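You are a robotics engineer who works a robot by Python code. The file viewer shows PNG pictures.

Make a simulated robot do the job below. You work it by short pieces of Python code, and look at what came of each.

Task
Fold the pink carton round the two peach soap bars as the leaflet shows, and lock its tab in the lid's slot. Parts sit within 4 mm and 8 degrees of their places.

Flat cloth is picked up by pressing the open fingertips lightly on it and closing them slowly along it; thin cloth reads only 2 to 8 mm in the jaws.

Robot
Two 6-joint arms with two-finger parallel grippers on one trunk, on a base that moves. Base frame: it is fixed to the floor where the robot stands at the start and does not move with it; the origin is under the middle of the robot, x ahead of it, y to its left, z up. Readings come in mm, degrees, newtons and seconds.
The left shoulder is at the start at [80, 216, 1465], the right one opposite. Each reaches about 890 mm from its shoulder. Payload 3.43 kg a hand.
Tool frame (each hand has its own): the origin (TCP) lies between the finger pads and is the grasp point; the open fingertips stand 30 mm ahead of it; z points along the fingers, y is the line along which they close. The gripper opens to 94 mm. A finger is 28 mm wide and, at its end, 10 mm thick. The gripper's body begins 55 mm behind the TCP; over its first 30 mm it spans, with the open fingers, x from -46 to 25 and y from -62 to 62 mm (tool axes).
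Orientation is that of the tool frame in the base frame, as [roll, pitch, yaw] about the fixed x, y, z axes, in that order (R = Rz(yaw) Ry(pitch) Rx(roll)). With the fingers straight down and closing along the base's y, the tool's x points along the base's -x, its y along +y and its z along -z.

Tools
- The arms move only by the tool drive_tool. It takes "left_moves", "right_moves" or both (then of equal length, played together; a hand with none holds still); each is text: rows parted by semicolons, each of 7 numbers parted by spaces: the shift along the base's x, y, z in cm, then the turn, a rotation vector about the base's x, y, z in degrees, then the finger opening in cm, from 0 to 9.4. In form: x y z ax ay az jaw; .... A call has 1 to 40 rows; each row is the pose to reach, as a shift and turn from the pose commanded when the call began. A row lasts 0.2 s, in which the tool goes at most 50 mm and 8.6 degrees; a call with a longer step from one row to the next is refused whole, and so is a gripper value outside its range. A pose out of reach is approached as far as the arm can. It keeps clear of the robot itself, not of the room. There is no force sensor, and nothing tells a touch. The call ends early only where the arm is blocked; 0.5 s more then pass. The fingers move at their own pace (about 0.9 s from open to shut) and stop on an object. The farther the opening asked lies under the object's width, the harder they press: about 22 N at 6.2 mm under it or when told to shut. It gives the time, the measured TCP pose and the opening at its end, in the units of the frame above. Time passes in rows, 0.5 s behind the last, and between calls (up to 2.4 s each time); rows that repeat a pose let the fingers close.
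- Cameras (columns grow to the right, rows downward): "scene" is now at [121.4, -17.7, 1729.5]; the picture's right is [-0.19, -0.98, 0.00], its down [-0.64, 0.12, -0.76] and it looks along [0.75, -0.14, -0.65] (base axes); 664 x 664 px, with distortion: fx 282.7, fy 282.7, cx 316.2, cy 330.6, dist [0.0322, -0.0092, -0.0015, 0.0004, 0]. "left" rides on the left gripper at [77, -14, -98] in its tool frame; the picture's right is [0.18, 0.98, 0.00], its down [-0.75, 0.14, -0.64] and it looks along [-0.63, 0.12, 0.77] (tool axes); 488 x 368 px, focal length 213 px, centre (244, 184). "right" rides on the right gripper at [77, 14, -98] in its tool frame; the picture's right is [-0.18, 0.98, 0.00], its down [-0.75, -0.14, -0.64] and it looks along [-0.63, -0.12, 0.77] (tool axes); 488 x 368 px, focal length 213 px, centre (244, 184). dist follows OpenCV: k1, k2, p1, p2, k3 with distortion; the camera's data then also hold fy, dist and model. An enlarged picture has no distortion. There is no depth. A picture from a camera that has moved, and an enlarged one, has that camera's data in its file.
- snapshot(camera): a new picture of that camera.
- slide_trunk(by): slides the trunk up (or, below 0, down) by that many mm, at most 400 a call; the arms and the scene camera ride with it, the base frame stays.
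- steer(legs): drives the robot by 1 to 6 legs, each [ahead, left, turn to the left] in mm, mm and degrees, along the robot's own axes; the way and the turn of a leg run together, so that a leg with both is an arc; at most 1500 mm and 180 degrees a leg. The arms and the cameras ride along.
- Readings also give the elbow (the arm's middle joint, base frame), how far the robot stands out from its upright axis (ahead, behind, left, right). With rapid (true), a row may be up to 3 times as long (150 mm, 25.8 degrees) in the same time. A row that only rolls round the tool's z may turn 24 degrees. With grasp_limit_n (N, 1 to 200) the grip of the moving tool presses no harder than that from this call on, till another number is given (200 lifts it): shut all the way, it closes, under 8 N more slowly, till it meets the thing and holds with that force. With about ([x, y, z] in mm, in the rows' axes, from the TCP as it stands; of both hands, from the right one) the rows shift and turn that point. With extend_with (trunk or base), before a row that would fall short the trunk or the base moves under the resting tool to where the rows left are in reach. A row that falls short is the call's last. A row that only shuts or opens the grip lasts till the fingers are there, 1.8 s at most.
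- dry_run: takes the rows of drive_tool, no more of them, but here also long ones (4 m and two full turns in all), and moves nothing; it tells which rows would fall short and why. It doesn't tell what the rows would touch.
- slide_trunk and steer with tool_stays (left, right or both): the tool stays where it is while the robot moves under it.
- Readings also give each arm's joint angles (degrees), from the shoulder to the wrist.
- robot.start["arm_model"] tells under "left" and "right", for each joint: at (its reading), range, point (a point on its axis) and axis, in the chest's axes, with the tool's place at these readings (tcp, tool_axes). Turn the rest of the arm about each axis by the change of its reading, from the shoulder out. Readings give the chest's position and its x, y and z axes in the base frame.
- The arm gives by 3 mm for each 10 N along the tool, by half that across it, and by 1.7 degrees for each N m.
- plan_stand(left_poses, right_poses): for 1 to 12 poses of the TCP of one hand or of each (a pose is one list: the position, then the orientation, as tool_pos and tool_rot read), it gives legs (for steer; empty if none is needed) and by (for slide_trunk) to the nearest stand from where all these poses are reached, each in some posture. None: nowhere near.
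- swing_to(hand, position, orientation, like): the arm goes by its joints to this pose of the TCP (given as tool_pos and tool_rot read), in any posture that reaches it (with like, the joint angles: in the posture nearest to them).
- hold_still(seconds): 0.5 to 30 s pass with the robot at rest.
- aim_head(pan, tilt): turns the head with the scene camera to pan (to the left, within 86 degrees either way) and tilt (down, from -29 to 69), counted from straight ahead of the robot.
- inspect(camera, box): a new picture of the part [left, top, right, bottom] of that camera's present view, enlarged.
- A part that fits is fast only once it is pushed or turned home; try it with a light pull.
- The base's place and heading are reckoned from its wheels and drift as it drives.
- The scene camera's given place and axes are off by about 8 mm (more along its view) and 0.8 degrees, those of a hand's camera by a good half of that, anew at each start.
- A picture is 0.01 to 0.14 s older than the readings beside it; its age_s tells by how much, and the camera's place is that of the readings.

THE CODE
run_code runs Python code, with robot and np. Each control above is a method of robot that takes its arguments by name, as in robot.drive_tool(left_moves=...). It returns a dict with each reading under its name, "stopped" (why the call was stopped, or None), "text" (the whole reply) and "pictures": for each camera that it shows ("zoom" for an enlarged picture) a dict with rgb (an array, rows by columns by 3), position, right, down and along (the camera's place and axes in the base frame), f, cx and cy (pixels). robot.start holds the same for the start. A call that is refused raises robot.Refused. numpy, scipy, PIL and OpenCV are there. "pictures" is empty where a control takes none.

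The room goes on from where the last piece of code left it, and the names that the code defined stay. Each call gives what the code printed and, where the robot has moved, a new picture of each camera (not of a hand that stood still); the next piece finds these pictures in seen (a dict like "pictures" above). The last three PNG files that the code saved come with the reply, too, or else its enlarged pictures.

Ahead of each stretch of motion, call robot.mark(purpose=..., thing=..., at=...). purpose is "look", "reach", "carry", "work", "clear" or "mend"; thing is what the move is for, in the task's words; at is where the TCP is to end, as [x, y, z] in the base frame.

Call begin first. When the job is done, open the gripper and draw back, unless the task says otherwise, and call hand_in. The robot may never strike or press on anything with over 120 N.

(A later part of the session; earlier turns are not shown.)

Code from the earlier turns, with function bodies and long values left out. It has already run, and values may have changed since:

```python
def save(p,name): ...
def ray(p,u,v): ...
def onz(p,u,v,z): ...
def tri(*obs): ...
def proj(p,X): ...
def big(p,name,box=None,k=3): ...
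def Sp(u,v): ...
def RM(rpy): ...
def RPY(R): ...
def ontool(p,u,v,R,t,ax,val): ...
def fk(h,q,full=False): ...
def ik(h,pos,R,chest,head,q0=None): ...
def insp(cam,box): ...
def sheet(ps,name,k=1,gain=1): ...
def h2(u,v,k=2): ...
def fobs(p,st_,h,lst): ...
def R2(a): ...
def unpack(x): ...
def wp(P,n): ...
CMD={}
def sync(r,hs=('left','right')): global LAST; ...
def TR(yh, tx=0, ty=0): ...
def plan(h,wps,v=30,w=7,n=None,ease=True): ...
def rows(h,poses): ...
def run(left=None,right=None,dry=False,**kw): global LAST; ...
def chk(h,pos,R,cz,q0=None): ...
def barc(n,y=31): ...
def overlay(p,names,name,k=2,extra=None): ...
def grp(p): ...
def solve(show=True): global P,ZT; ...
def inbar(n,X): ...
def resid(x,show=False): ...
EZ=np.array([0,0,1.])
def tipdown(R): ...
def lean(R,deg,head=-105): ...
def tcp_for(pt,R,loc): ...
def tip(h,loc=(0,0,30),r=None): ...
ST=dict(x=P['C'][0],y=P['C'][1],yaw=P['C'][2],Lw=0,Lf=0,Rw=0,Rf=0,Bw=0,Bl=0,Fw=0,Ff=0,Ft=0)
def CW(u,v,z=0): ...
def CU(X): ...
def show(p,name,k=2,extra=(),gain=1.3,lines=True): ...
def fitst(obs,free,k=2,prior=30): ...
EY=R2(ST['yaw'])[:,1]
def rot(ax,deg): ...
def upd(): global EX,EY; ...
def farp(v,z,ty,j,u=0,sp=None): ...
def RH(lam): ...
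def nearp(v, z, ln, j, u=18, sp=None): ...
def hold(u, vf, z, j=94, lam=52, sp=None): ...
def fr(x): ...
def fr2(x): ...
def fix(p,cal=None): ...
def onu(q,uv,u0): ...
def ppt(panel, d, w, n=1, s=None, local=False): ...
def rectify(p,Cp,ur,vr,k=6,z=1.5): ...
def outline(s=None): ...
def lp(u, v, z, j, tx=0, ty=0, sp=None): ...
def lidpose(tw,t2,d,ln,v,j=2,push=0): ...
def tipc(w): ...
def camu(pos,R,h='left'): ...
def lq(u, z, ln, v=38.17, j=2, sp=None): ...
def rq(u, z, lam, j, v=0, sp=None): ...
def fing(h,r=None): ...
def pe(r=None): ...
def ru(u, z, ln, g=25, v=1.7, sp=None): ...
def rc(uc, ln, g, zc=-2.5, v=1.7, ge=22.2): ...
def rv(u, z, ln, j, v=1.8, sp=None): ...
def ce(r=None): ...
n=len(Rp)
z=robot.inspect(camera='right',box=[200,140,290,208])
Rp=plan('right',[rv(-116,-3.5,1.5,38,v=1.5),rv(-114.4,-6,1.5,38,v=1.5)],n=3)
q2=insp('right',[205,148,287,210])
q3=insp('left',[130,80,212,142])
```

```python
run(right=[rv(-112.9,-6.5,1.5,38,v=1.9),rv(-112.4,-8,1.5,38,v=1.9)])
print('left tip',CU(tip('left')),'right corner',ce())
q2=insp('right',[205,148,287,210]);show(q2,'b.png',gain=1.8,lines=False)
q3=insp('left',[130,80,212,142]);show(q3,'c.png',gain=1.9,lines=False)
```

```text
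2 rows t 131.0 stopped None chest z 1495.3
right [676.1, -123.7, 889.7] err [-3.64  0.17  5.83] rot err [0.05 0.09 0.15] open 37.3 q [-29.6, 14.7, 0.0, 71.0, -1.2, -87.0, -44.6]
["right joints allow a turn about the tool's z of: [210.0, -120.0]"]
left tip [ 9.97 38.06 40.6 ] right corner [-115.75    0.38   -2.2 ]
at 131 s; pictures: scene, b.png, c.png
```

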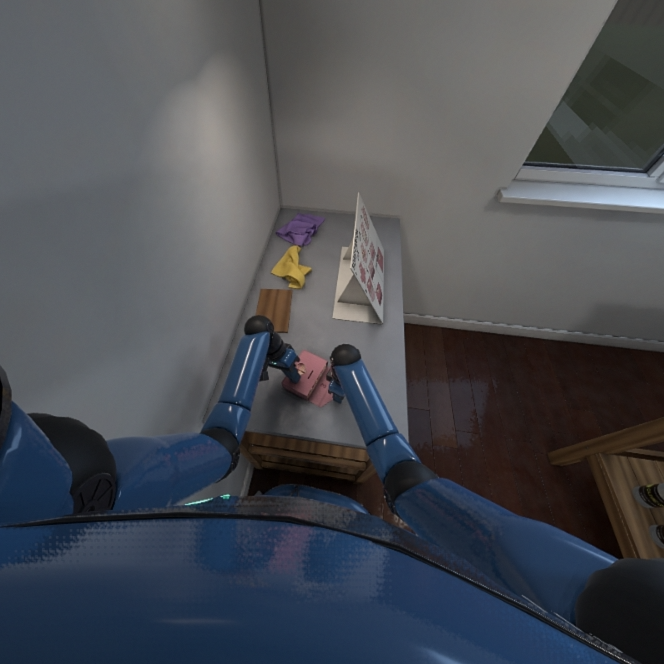

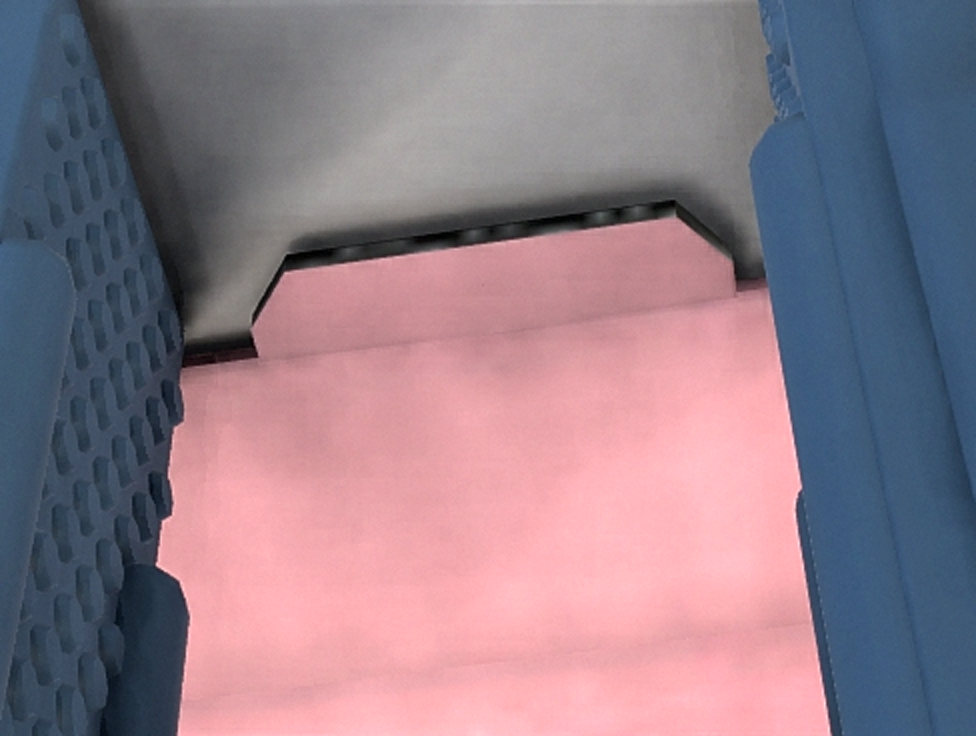

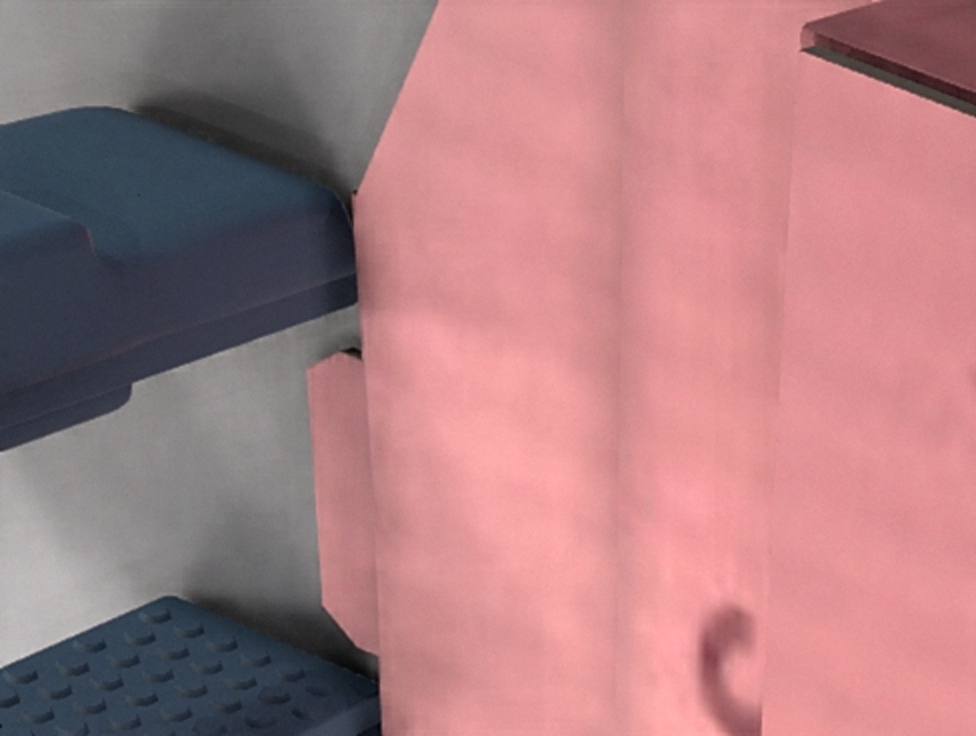

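```python
run(right=[rv(-112.4,-8,1.5,26.5,v=1.9)])
print('left tip',CU(tip('left')),'right corner',ce())
q2=insp('right',[205,148,287,210]);show(q2,'b.png',gain=1.8,lines=False)
q3=insp('left',[130,80,212,142]);show(q3,'c.png',gain=1.9,lines=False)
```

```text
1 rows t 132.1 stopped None chest z 1495.2
right [677.0, -124.8, 891.2] err [-2.74 -0.93  7.33] rot err [0.05 0.09 0.15] open 28.8 q [-29.7, 14.9, 0.0, 70.8, -1.2, -87.0, -44.5]
["right joints allow a turn about the tool's z of: [210.0, -120.0]"]
left tip [10.09 38.15 40.52] right corner [-114.44   -0.17   -0.7 ]
at 132 s; pictures: scene, right, b.png, c.png
```

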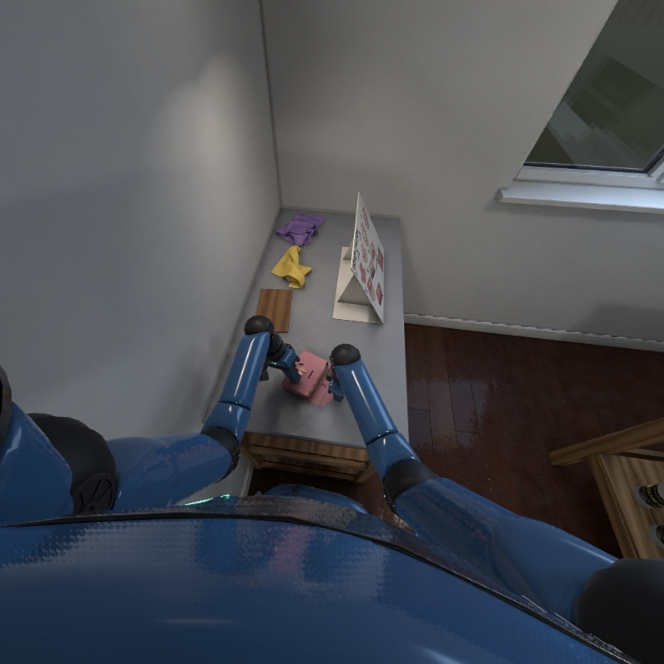

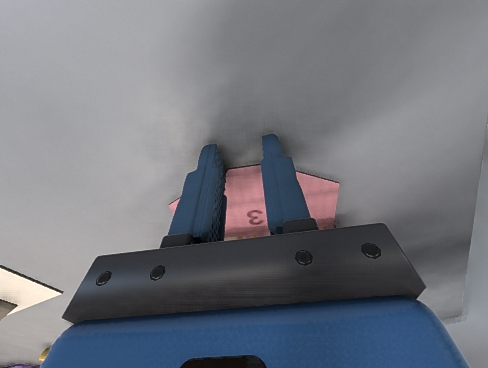

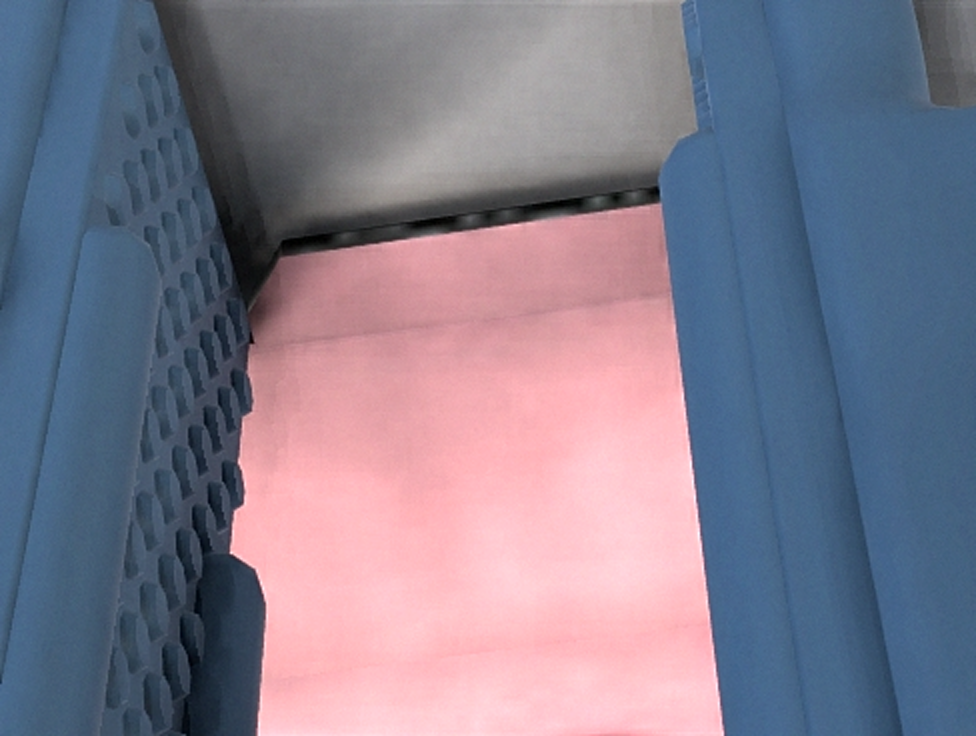

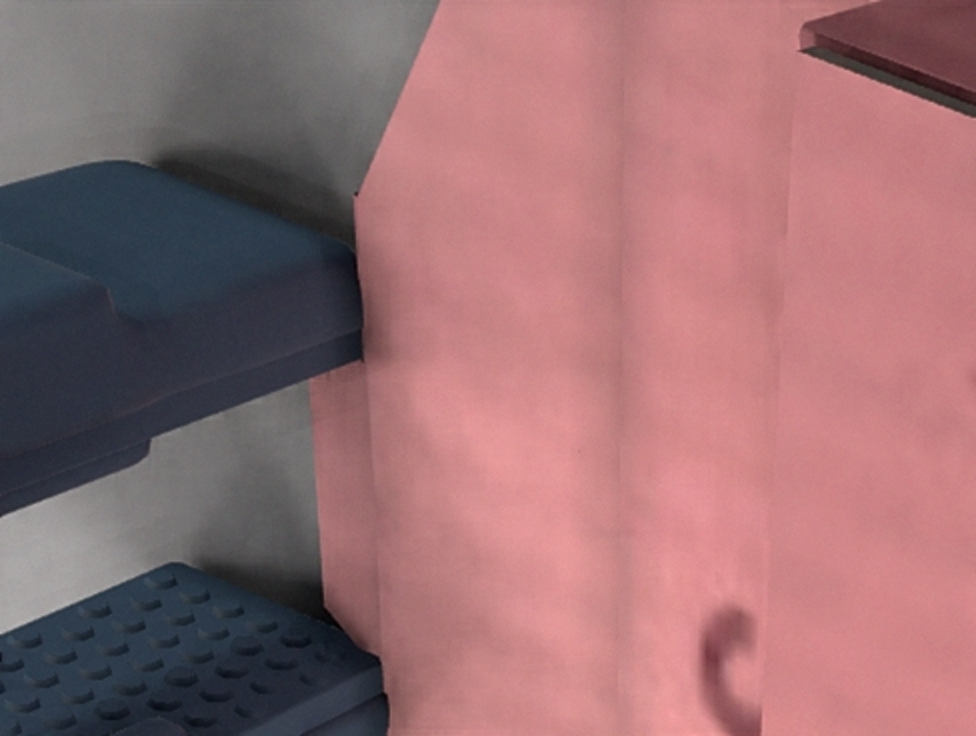

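```python
def arc(a,ln,j=26.5,R0=66.8,v=1.9):
    t=np.radians(a);R=RH(-ln);return (tcp_for(CW(-46.7-R0*np.cos(t),v,-3.8+R0*np.sin(t)),R,(-13.5,0,28.7)),R,j)
print(CU(CMD['right'][0]+CMD['right'][1]@np.array([-13.5,0,28.7])))
Rp=[arc(a,1.5+max(a,0)*.8) for a in (0,3,7.5,13,18)]
robot.mark(purpose='work',thing='front wall of the pink carton',at=Rp[-1][0].round().tolist())
run(right=Rp)
print('left tip',CU(tip('left')),'right corner',ce())
ST['Fw']=18
q2=insp('right',[205,148,287,210]);show(q2,'b.png',gain=1.8,lines=False)
q3=insp('left',[110,55,230,145]);show(q3,'c.png',gain=1.9)
```

```text
[-112.87    1.9    -6.69]
5 rows t 133.5 stopped None chest z 1495.6
right [687.7, -127.3, 909.5] err [-1.1   1.4  -0.16] rot err [0.15 0.49 0.18] open 28.6 q [-34.9, 22.7, 0.0, 61.4, -10.4, -96.7, -39.5]
["right joints allow a turn about the tool's z of: [210.0, -130.0]"]
left tip [11.76 37.85 40.64] right corner [-112.01    2.58   15.25]
at 134 s; pictures: scene, right, b.png, c.png
```

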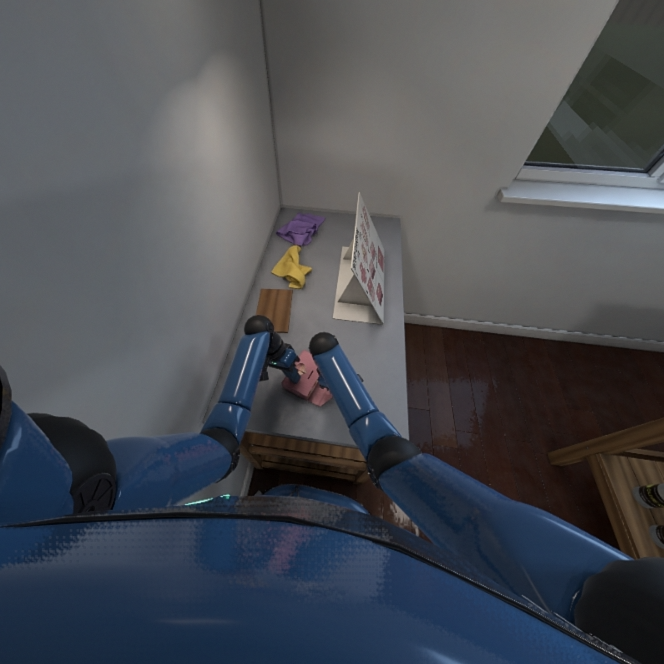

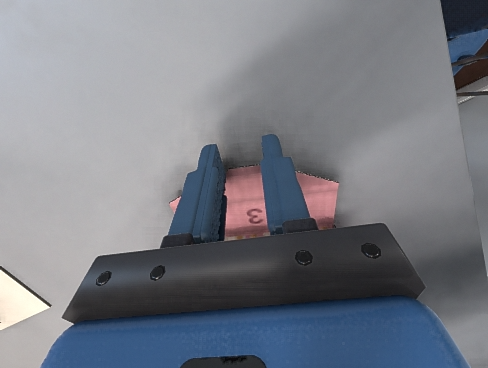

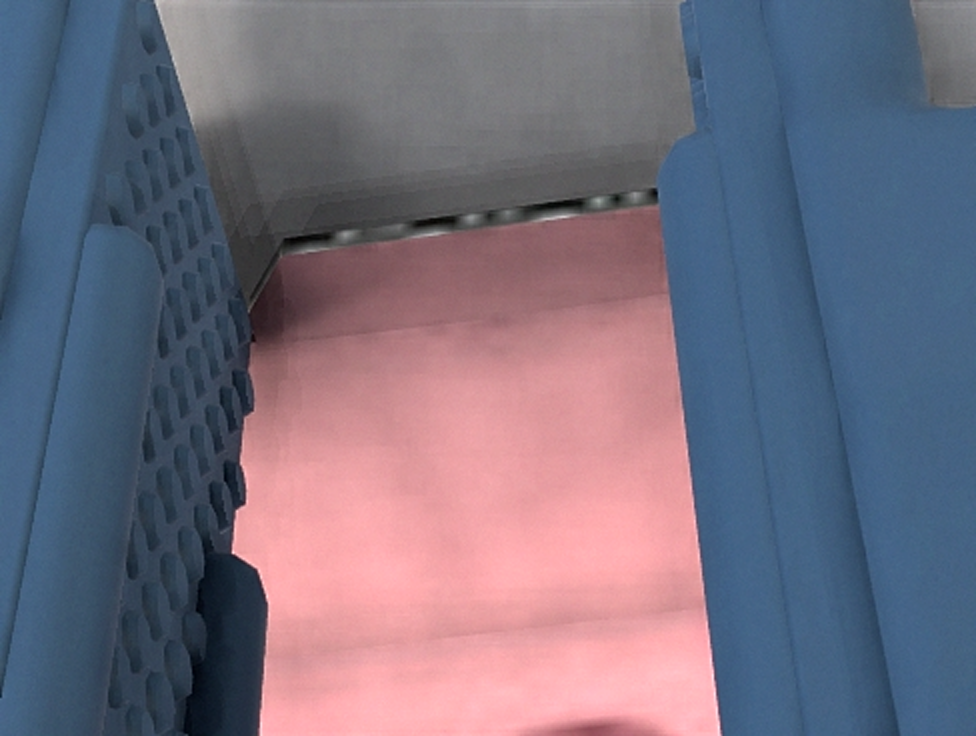

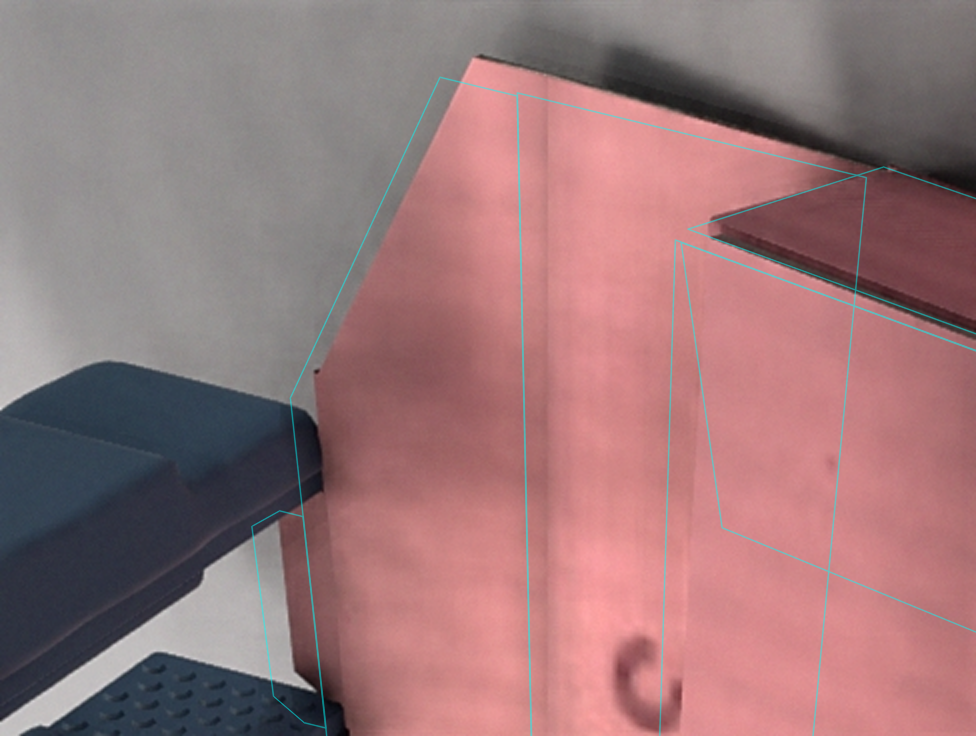

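```python
def arc(a,ln,j=26.5,R0=66.8,v=1.2,zc=-1.8):
    t=np.radians(a);R=RH(-ln);return (tcp_for(CW(-46.7-R0*np.cos(t),v,zc+R0*np.sin(t)),R,(-13.5,0,28.7)),R,j)
Rp=[arc(a,ln) for a,ln in ((20,17),(27,18),(35,18.5),(43,19),(49,19),(52,19))]
Lp=plan('left',[lq(11.4,37.5,26)],n=2)
run(left=Lp,right=Rp,dry=True)
run(left=Lp,right=Rp)
print('left tip',CU(tip('left')),'right corner',ce())
ST['Fw']=52
q2=insp('right',[150,120,350,270]);show(q2,'b.png',gain=1.6,lines=True)
q3=insp('left',[90,55,290,205]);show(q3,'c.png',gain=1.9)
```

```text
6 rows: every row is in reach
6 rows t 135.3 stopped None chest z 1495.7
left [829.5, -163.0, 928.9] err [ 0.18 -0.53  2.92] rot err [-0.04  0.14 -0.25] open 1.8 q [3.3, 9.3, 0.0, 81.5, 24.9, -99.2, -17.3]
right [708.6, -141.4, 947.1] err [-1.14 -0.75  3.21] rot err [-0.26 -0.09  0.21] open 29.8 q [-37.3, 26.9, 0.0, 60.7, -11.6, -102.5, -38.1]
["left joints allow a turn about the tool's z of: [150.0, -70.0]", "right joints allow a turn about the tool's z of: [210.0, -130.0]"]
left tip [11.76 37.8  40.44] right corner [-88.31  -0.09  52.67]
at 135 s; pictures: scene, right, b.png, c.png
```

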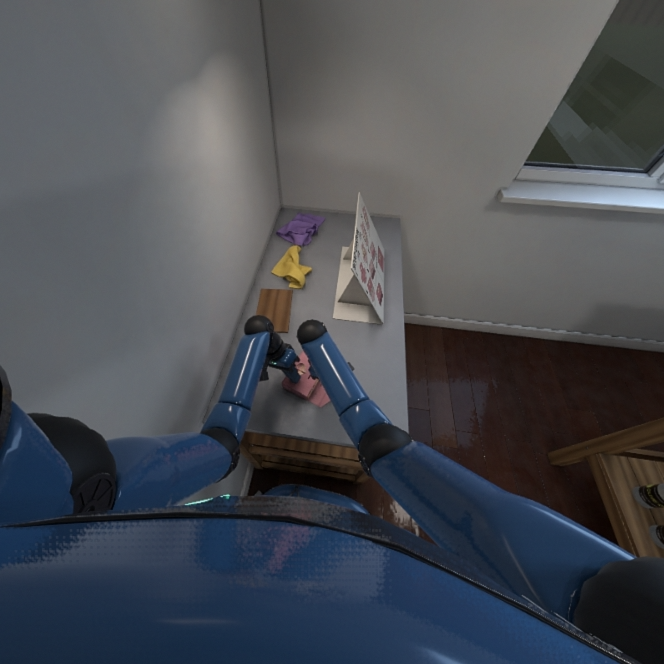

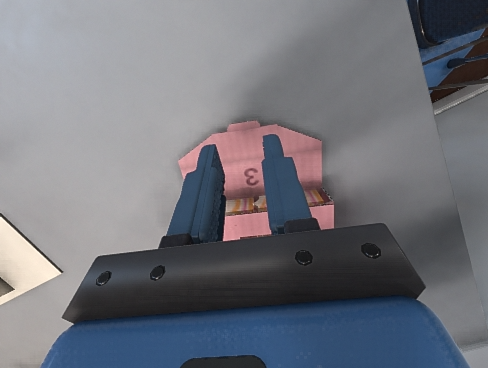

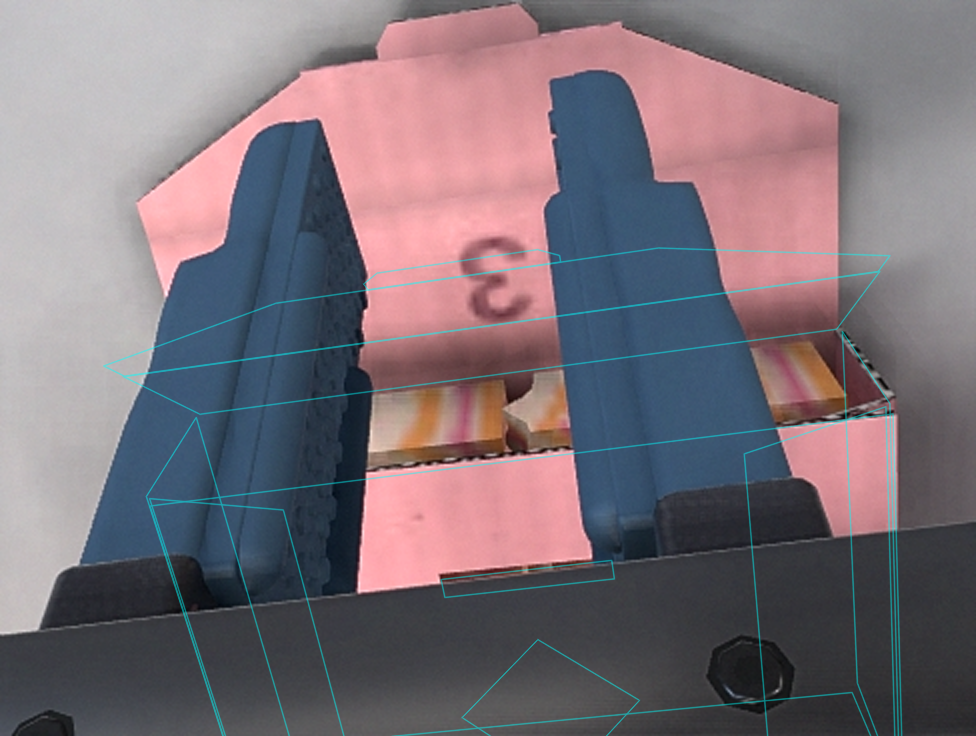

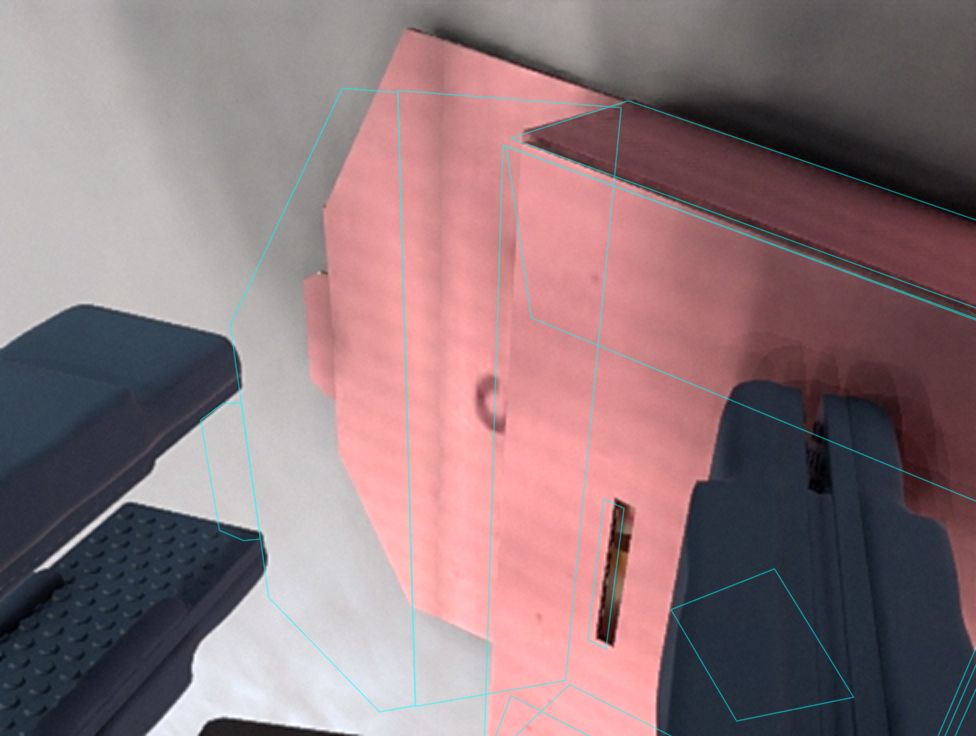

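```python
ST['Fw']=5
q3=insp('left',[130,80,212,142]);show(q3,'c.png',gain=1.7,lines=False)
q1=insp('right',[170,105,340,233]);show(q1,'a.png',gain=1.4,extra=fing('right'))
q2=insp('scene',[304,384,340,420]);show(q2,'b.png',gain=1.7)
```

```text
at 135 s; pictures: c.png, a.png, b.png
```

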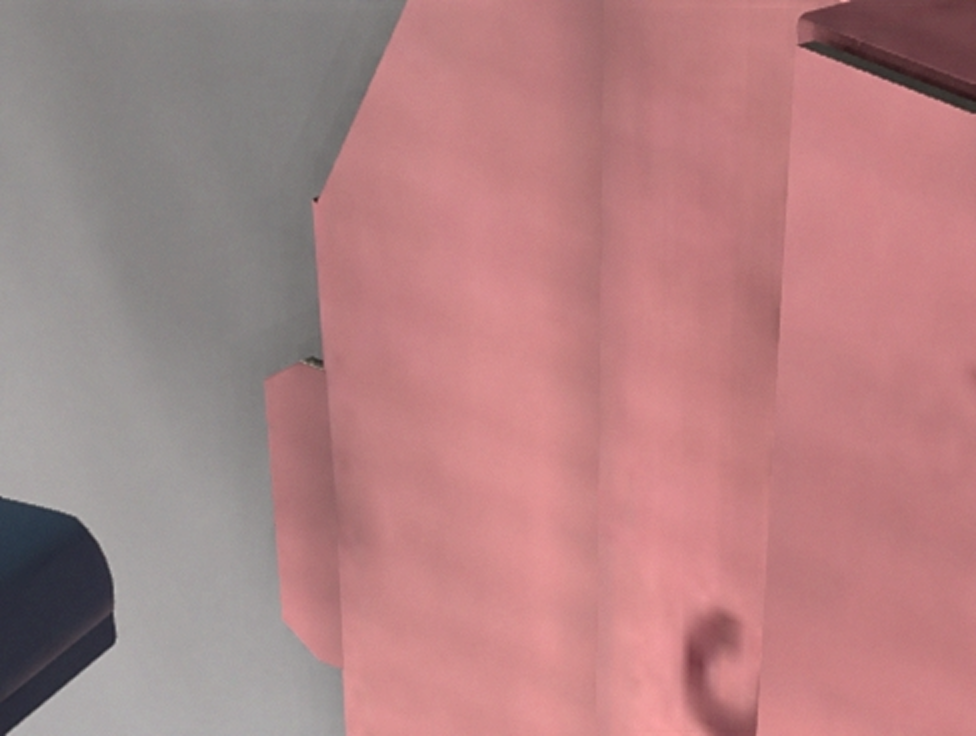

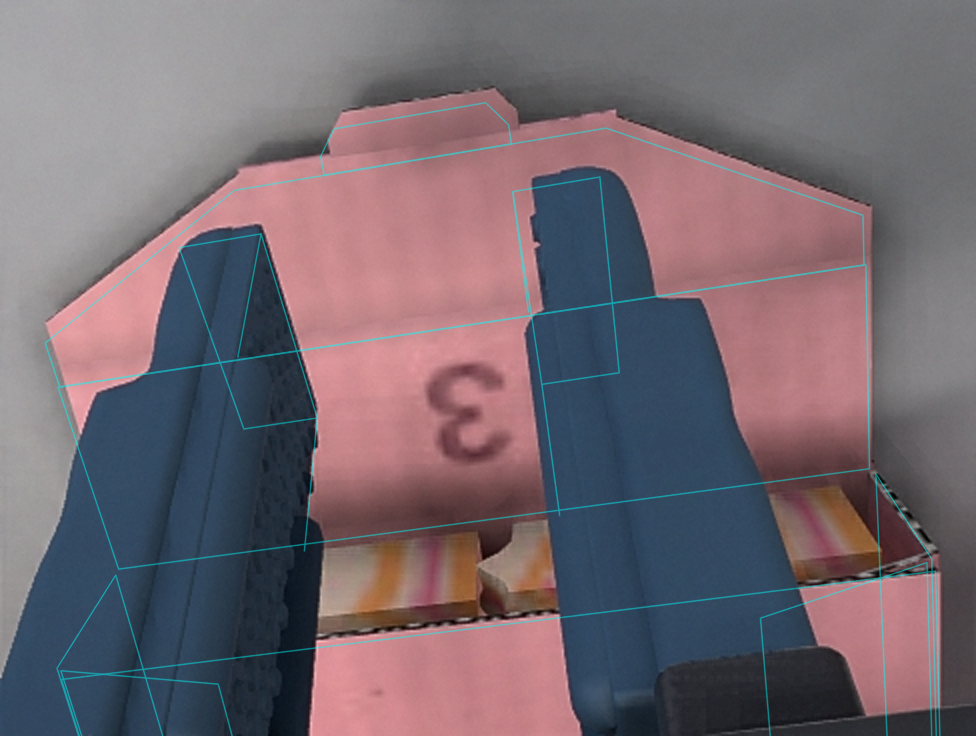

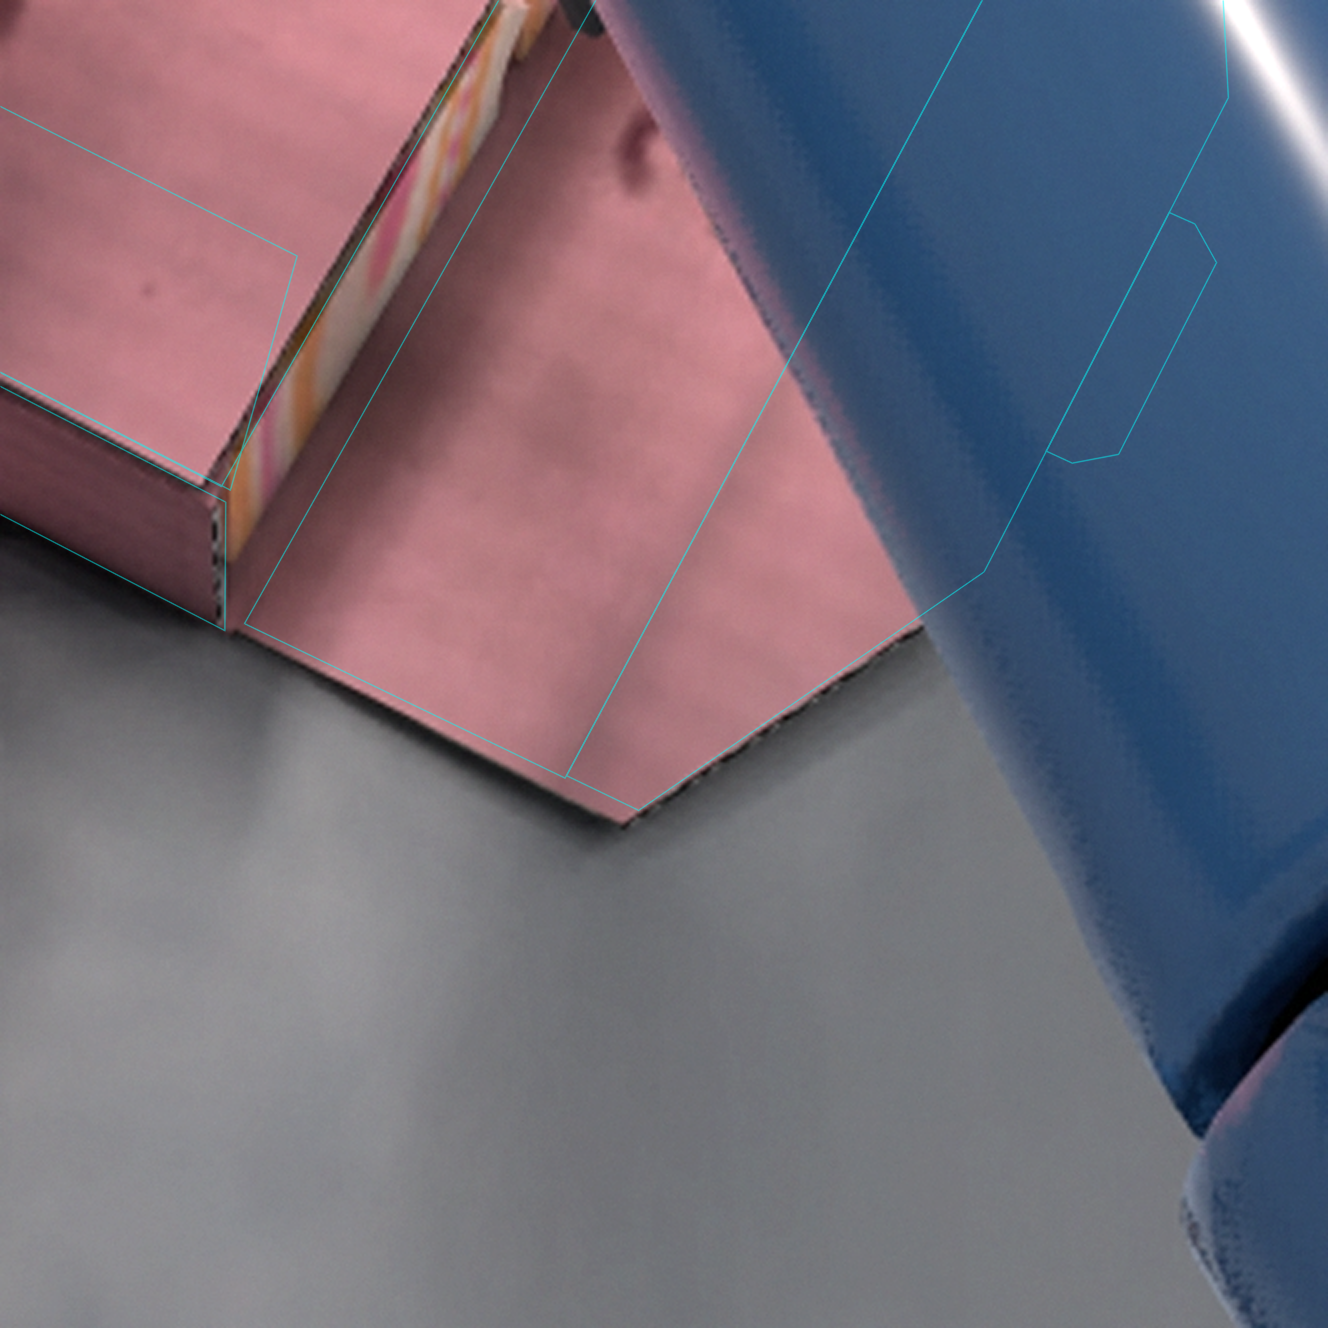

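```python
A=plan('right',[rv(-110,24,8,38,v=1.9),rv(-116,4,1,38,v=1.9),rv(-115.5,-3.5,0,38,v=1.9,sp=7)],v=20,w=6)
A=[(p,R,38) for p,R,j in A]
print([tuple(np.round(CU(p+R@np.array([-14,0,30.]))[[0,2]],1)) for p,R,j in A])
B=[rv(u,z,ln,38,v=1.9) for u,z,ln in ((-111.8,-3.2,0),(-110.3,.5,-2),(-108.2,6,-6),(-104.5,12.5,-10),(-98,20,-12),(-89,28,-12),(-80,34.5,-12),(-75.5,37.5,-12))]
run(right=A+B,dry=True)
robot.mark(purpose='mend',thing='front flap of the pink carton',at=A[-1][0].round().tolist())
run(right=A)
print('left tip',CU(tip('left')),'right corner',ce())
q2=insp('right',[205,148,287,210]);show(q2,'b.png',gain=1.8,lines=False)
q3=insp('left',[130,80,212,142]);show(q3,'c.png',gain=1.9,lines=False)
```

```text
[(np.float64(-93.9), np.float64(44.7)), (np.float64(-104.0), np.float64(33.8)), (np.float64(-111.3), np.float64(21.3)), (np.float64(-116.2), np.float64(5.8)), (np.float64(-115.7), np.float64(-1.8)), (np.float64(-115.5), np.float64(-3.5))]
14 rows: every row is in reach
6 rows t 136.9 stopped None chest z 1495.7
right [675.9, -122.5, 890.7] err [-0.41 -0.46  2.68] rot err [ 0.05  0.09 -0.05] open 38.3 q [-28.9, 13.5, 0.0, 72.8, 0.1, -86.4, -45.3]
["right joints allow a turn about the tool's z of: [210.0, -120.0]"]
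left tip [11.71 37.78 40.47] right corner [-115.7     1.29   -0.84]
at 137 s; pictures: scene, right, b.png, c.png
```

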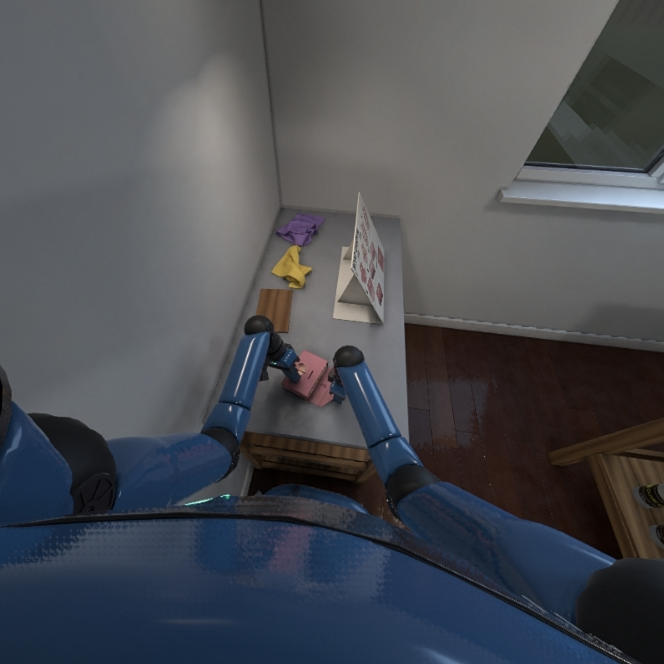

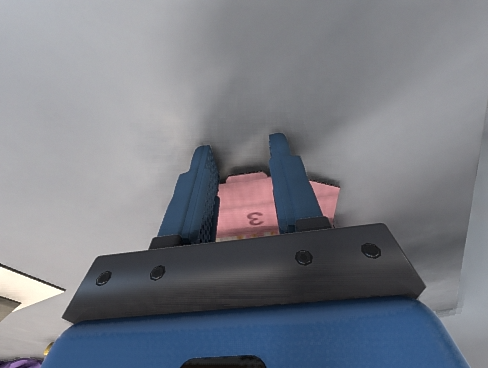

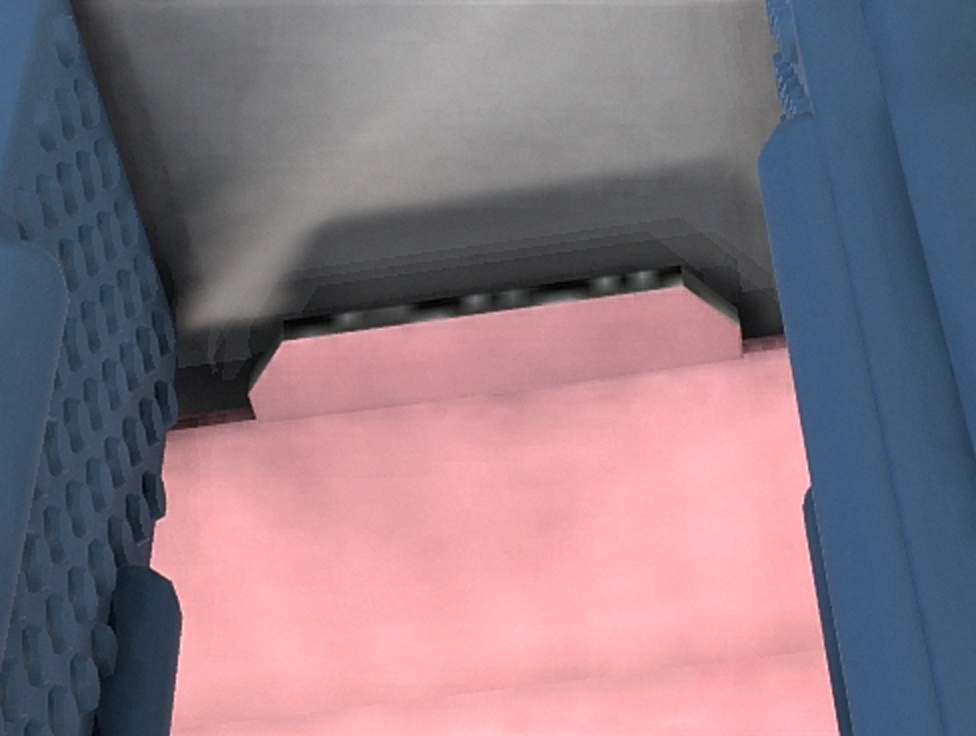

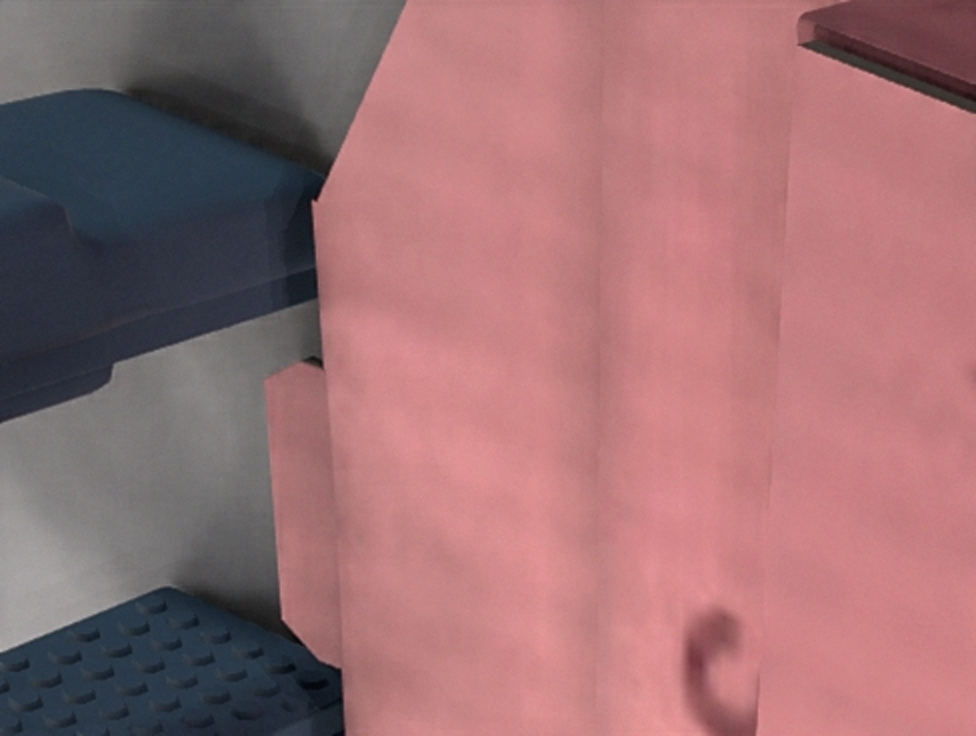

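```python
robot.mark(purpose='work',thing='front wall of the pink carton',at=B[-1][0].round().tolist())
run(right=B)
print('left tip',CU(tip('left')),'right corner',ce())
ST['Fw']=52;ST['Ff']=15
q2=insp('right',[140,100,360,266]);show(q2,'b.png',gain=1.6,lines=True)
q3=insp('left',[90,55,290,205]);show(q3,'c.png',gain=1.7)
```

```text
8 rows t 139.4 stopped None chest z 1495.7
right [706.6, -139.6, 926.7] err [ 0.22 -1.54  1.25] rot err [-0.13 -0.04  0.23] open 37.8 q [-28.2, 11.7, 0.0, 81.1, 8.6, -84.4, -46.4]
["right joints allow a turn about the tool's z of: [210.0, -120.0]"]
left tip [13.01 38.14 40.3 ] right corner [-74.53   0.68  38.78]
at 139 s; pictures: scene, right, b.png, c.png
```

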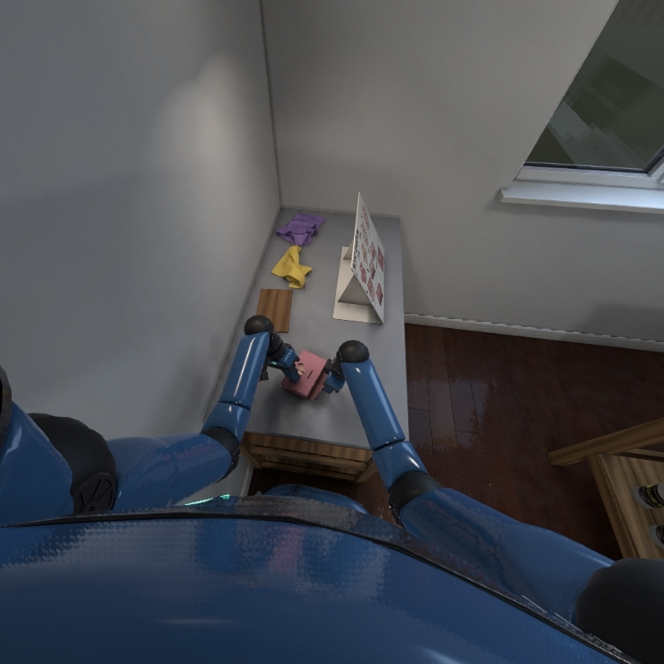

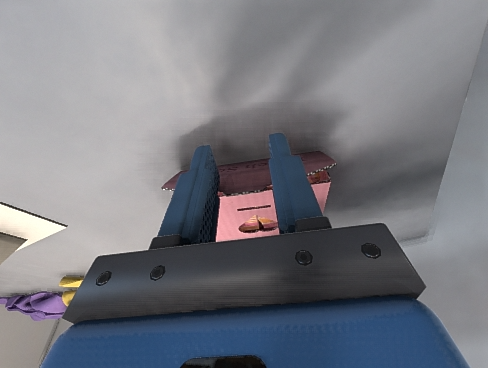

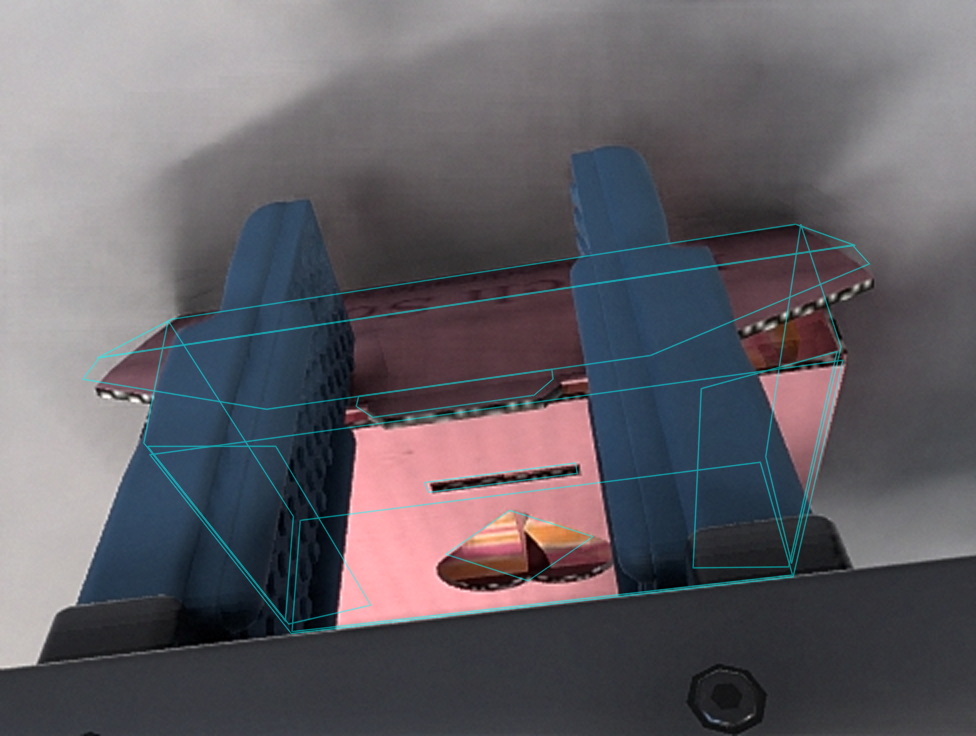

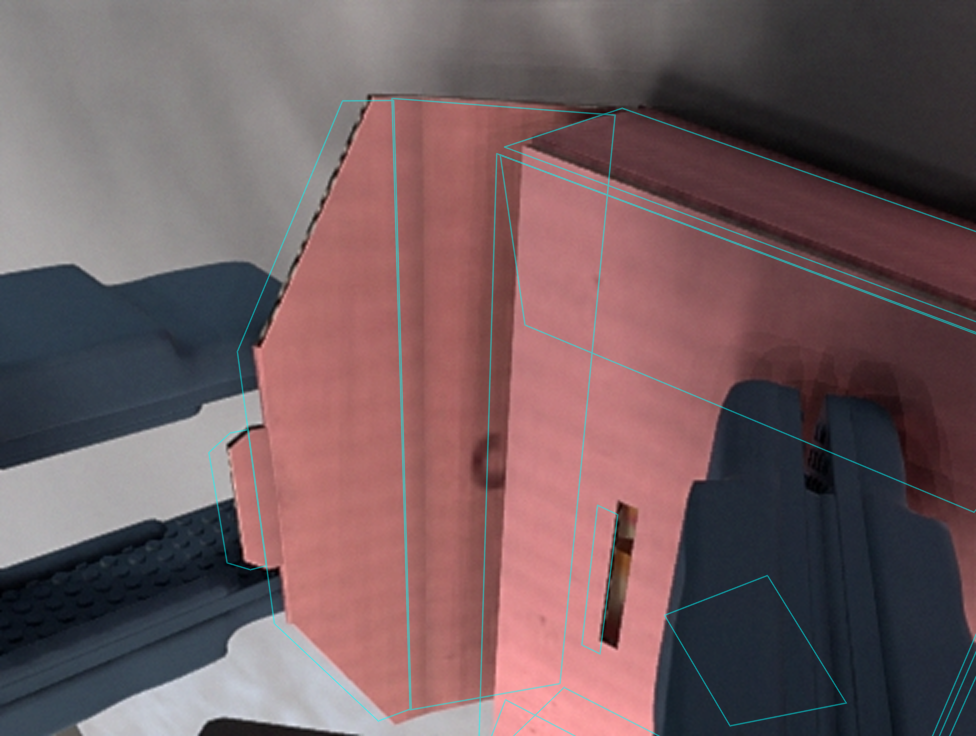

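```python
def rg(u,z,ln,ph,j,v=1.9,sp=None):   # right: commanded centre of the tips; ph 0 = closing along v, 90 = closing along u
    R=rot(EY,ln)@TR(ST['yaw']+90-ph);w=(tcp_for(CW(u,v,z),R,(0,0,30)),R,j);return w+((sp,) if sp else ())
Rp=plan('right',[rg(-127,18,-22,4,38,sp=16),rg(-140,27,-38,45,38),rg(-125,32,-52,90,38)],w=8)
Rp=[(p,R,38 if i<3 else 16) for i,(p,R,j) in enumerate(Rp)]
for p,R,j in Rp:
    c=np.array([CU(p+R@np.array([a,b*(j/2+10),30])) for a in (-14,14) for b in (-1,1)])
    print(round(c[:,0].max(),1),round(c[:,2].min(),1),j,'cam z',round(CU(p+R@np.array([85,14,-98.]))[2]))
print(chk('right',Rp[-1][0],Rp[-1][1],1495.6))
run(right=Rp,dry=True)
```

```text
-83.3 27.2 38 cam z 135
-97.8 18.8 38 cam z 121
-108.7 13.1 38 cam z 110
-114.3 11.9 16 cam z 104
-117.1 11.5 16 cam z 101
-119.4 11.7 16 cam z 99
-121.2 12.2 16 cam z 98
-122.2 12.8 16 cam z 97
-122.4 13.1 16 cam z 97
-121.8 13.0 16 cam z 99
-121.1 13.2 16 cam z 102
-120.4 13.7 16 cam z 106
-119.3 14.5 16 cam z 110
-117.7 15.6 16 cam z 115
-115.4 17.0 16 cam z 119
-113.9 17.8 16 cam z 122
([-6.0, -2.0, 0.0, 81.0, 53.0, -66.0, 5.0], np.float64(0.0))
16 rows: every row is in reach
at 139 s; pictures: scene
```

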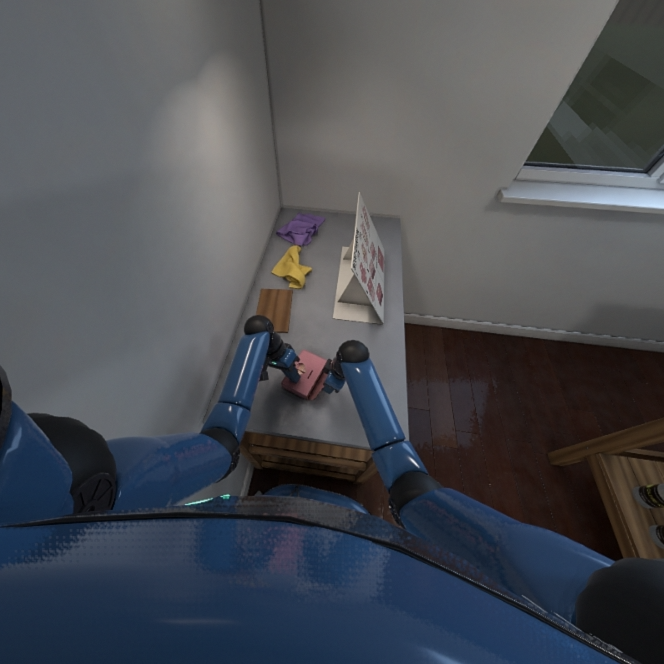

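```python
Rp=[(p,R,38 if i<5 else 16) for i,(p,R,j) in enumerate(Rp)]
robot.mark(purpose='reach',thing='tab of the pink carton',at=Rp[-1][0].round().tolist())
run(right=Rp)
print('left tip',CU(tip('left')),'right tips',CU(tip('right')))
ST['Fw']=22;ST['Ff']=2
q1=insp('right',[0,0,488,368]);show(q1,'a.png',gain=1.5,extra=fing('right'))
q2=insp('right',[190,90,310,180]);show(q2,'b.png',gain=1.7,extra=fing('right'))
q3=insp('left',[90,55,290,205]);show(q3,'c.png',gain=1.7,extra=fing('right'))
```

```text
16 rows t 143.1 stopped None chest z 1495.7
right [659.2, -113.5, 913.1] err [-0.22 -0.46  1.11] rot err [ 0.01  0.22 -0.05] open 16.1 q [-6.3, -1.5, 0.0, 81.1, 52.8, -66.2, 5.4]
["right joints allow a turn about the tool's z of: [160.0, -170.0]"]
left tip [12.78 38.05 40.22] right tips [-125.04    1.34   33.03]
at 143 s; pictures: scene, right, a.png, b.png, c.png
```

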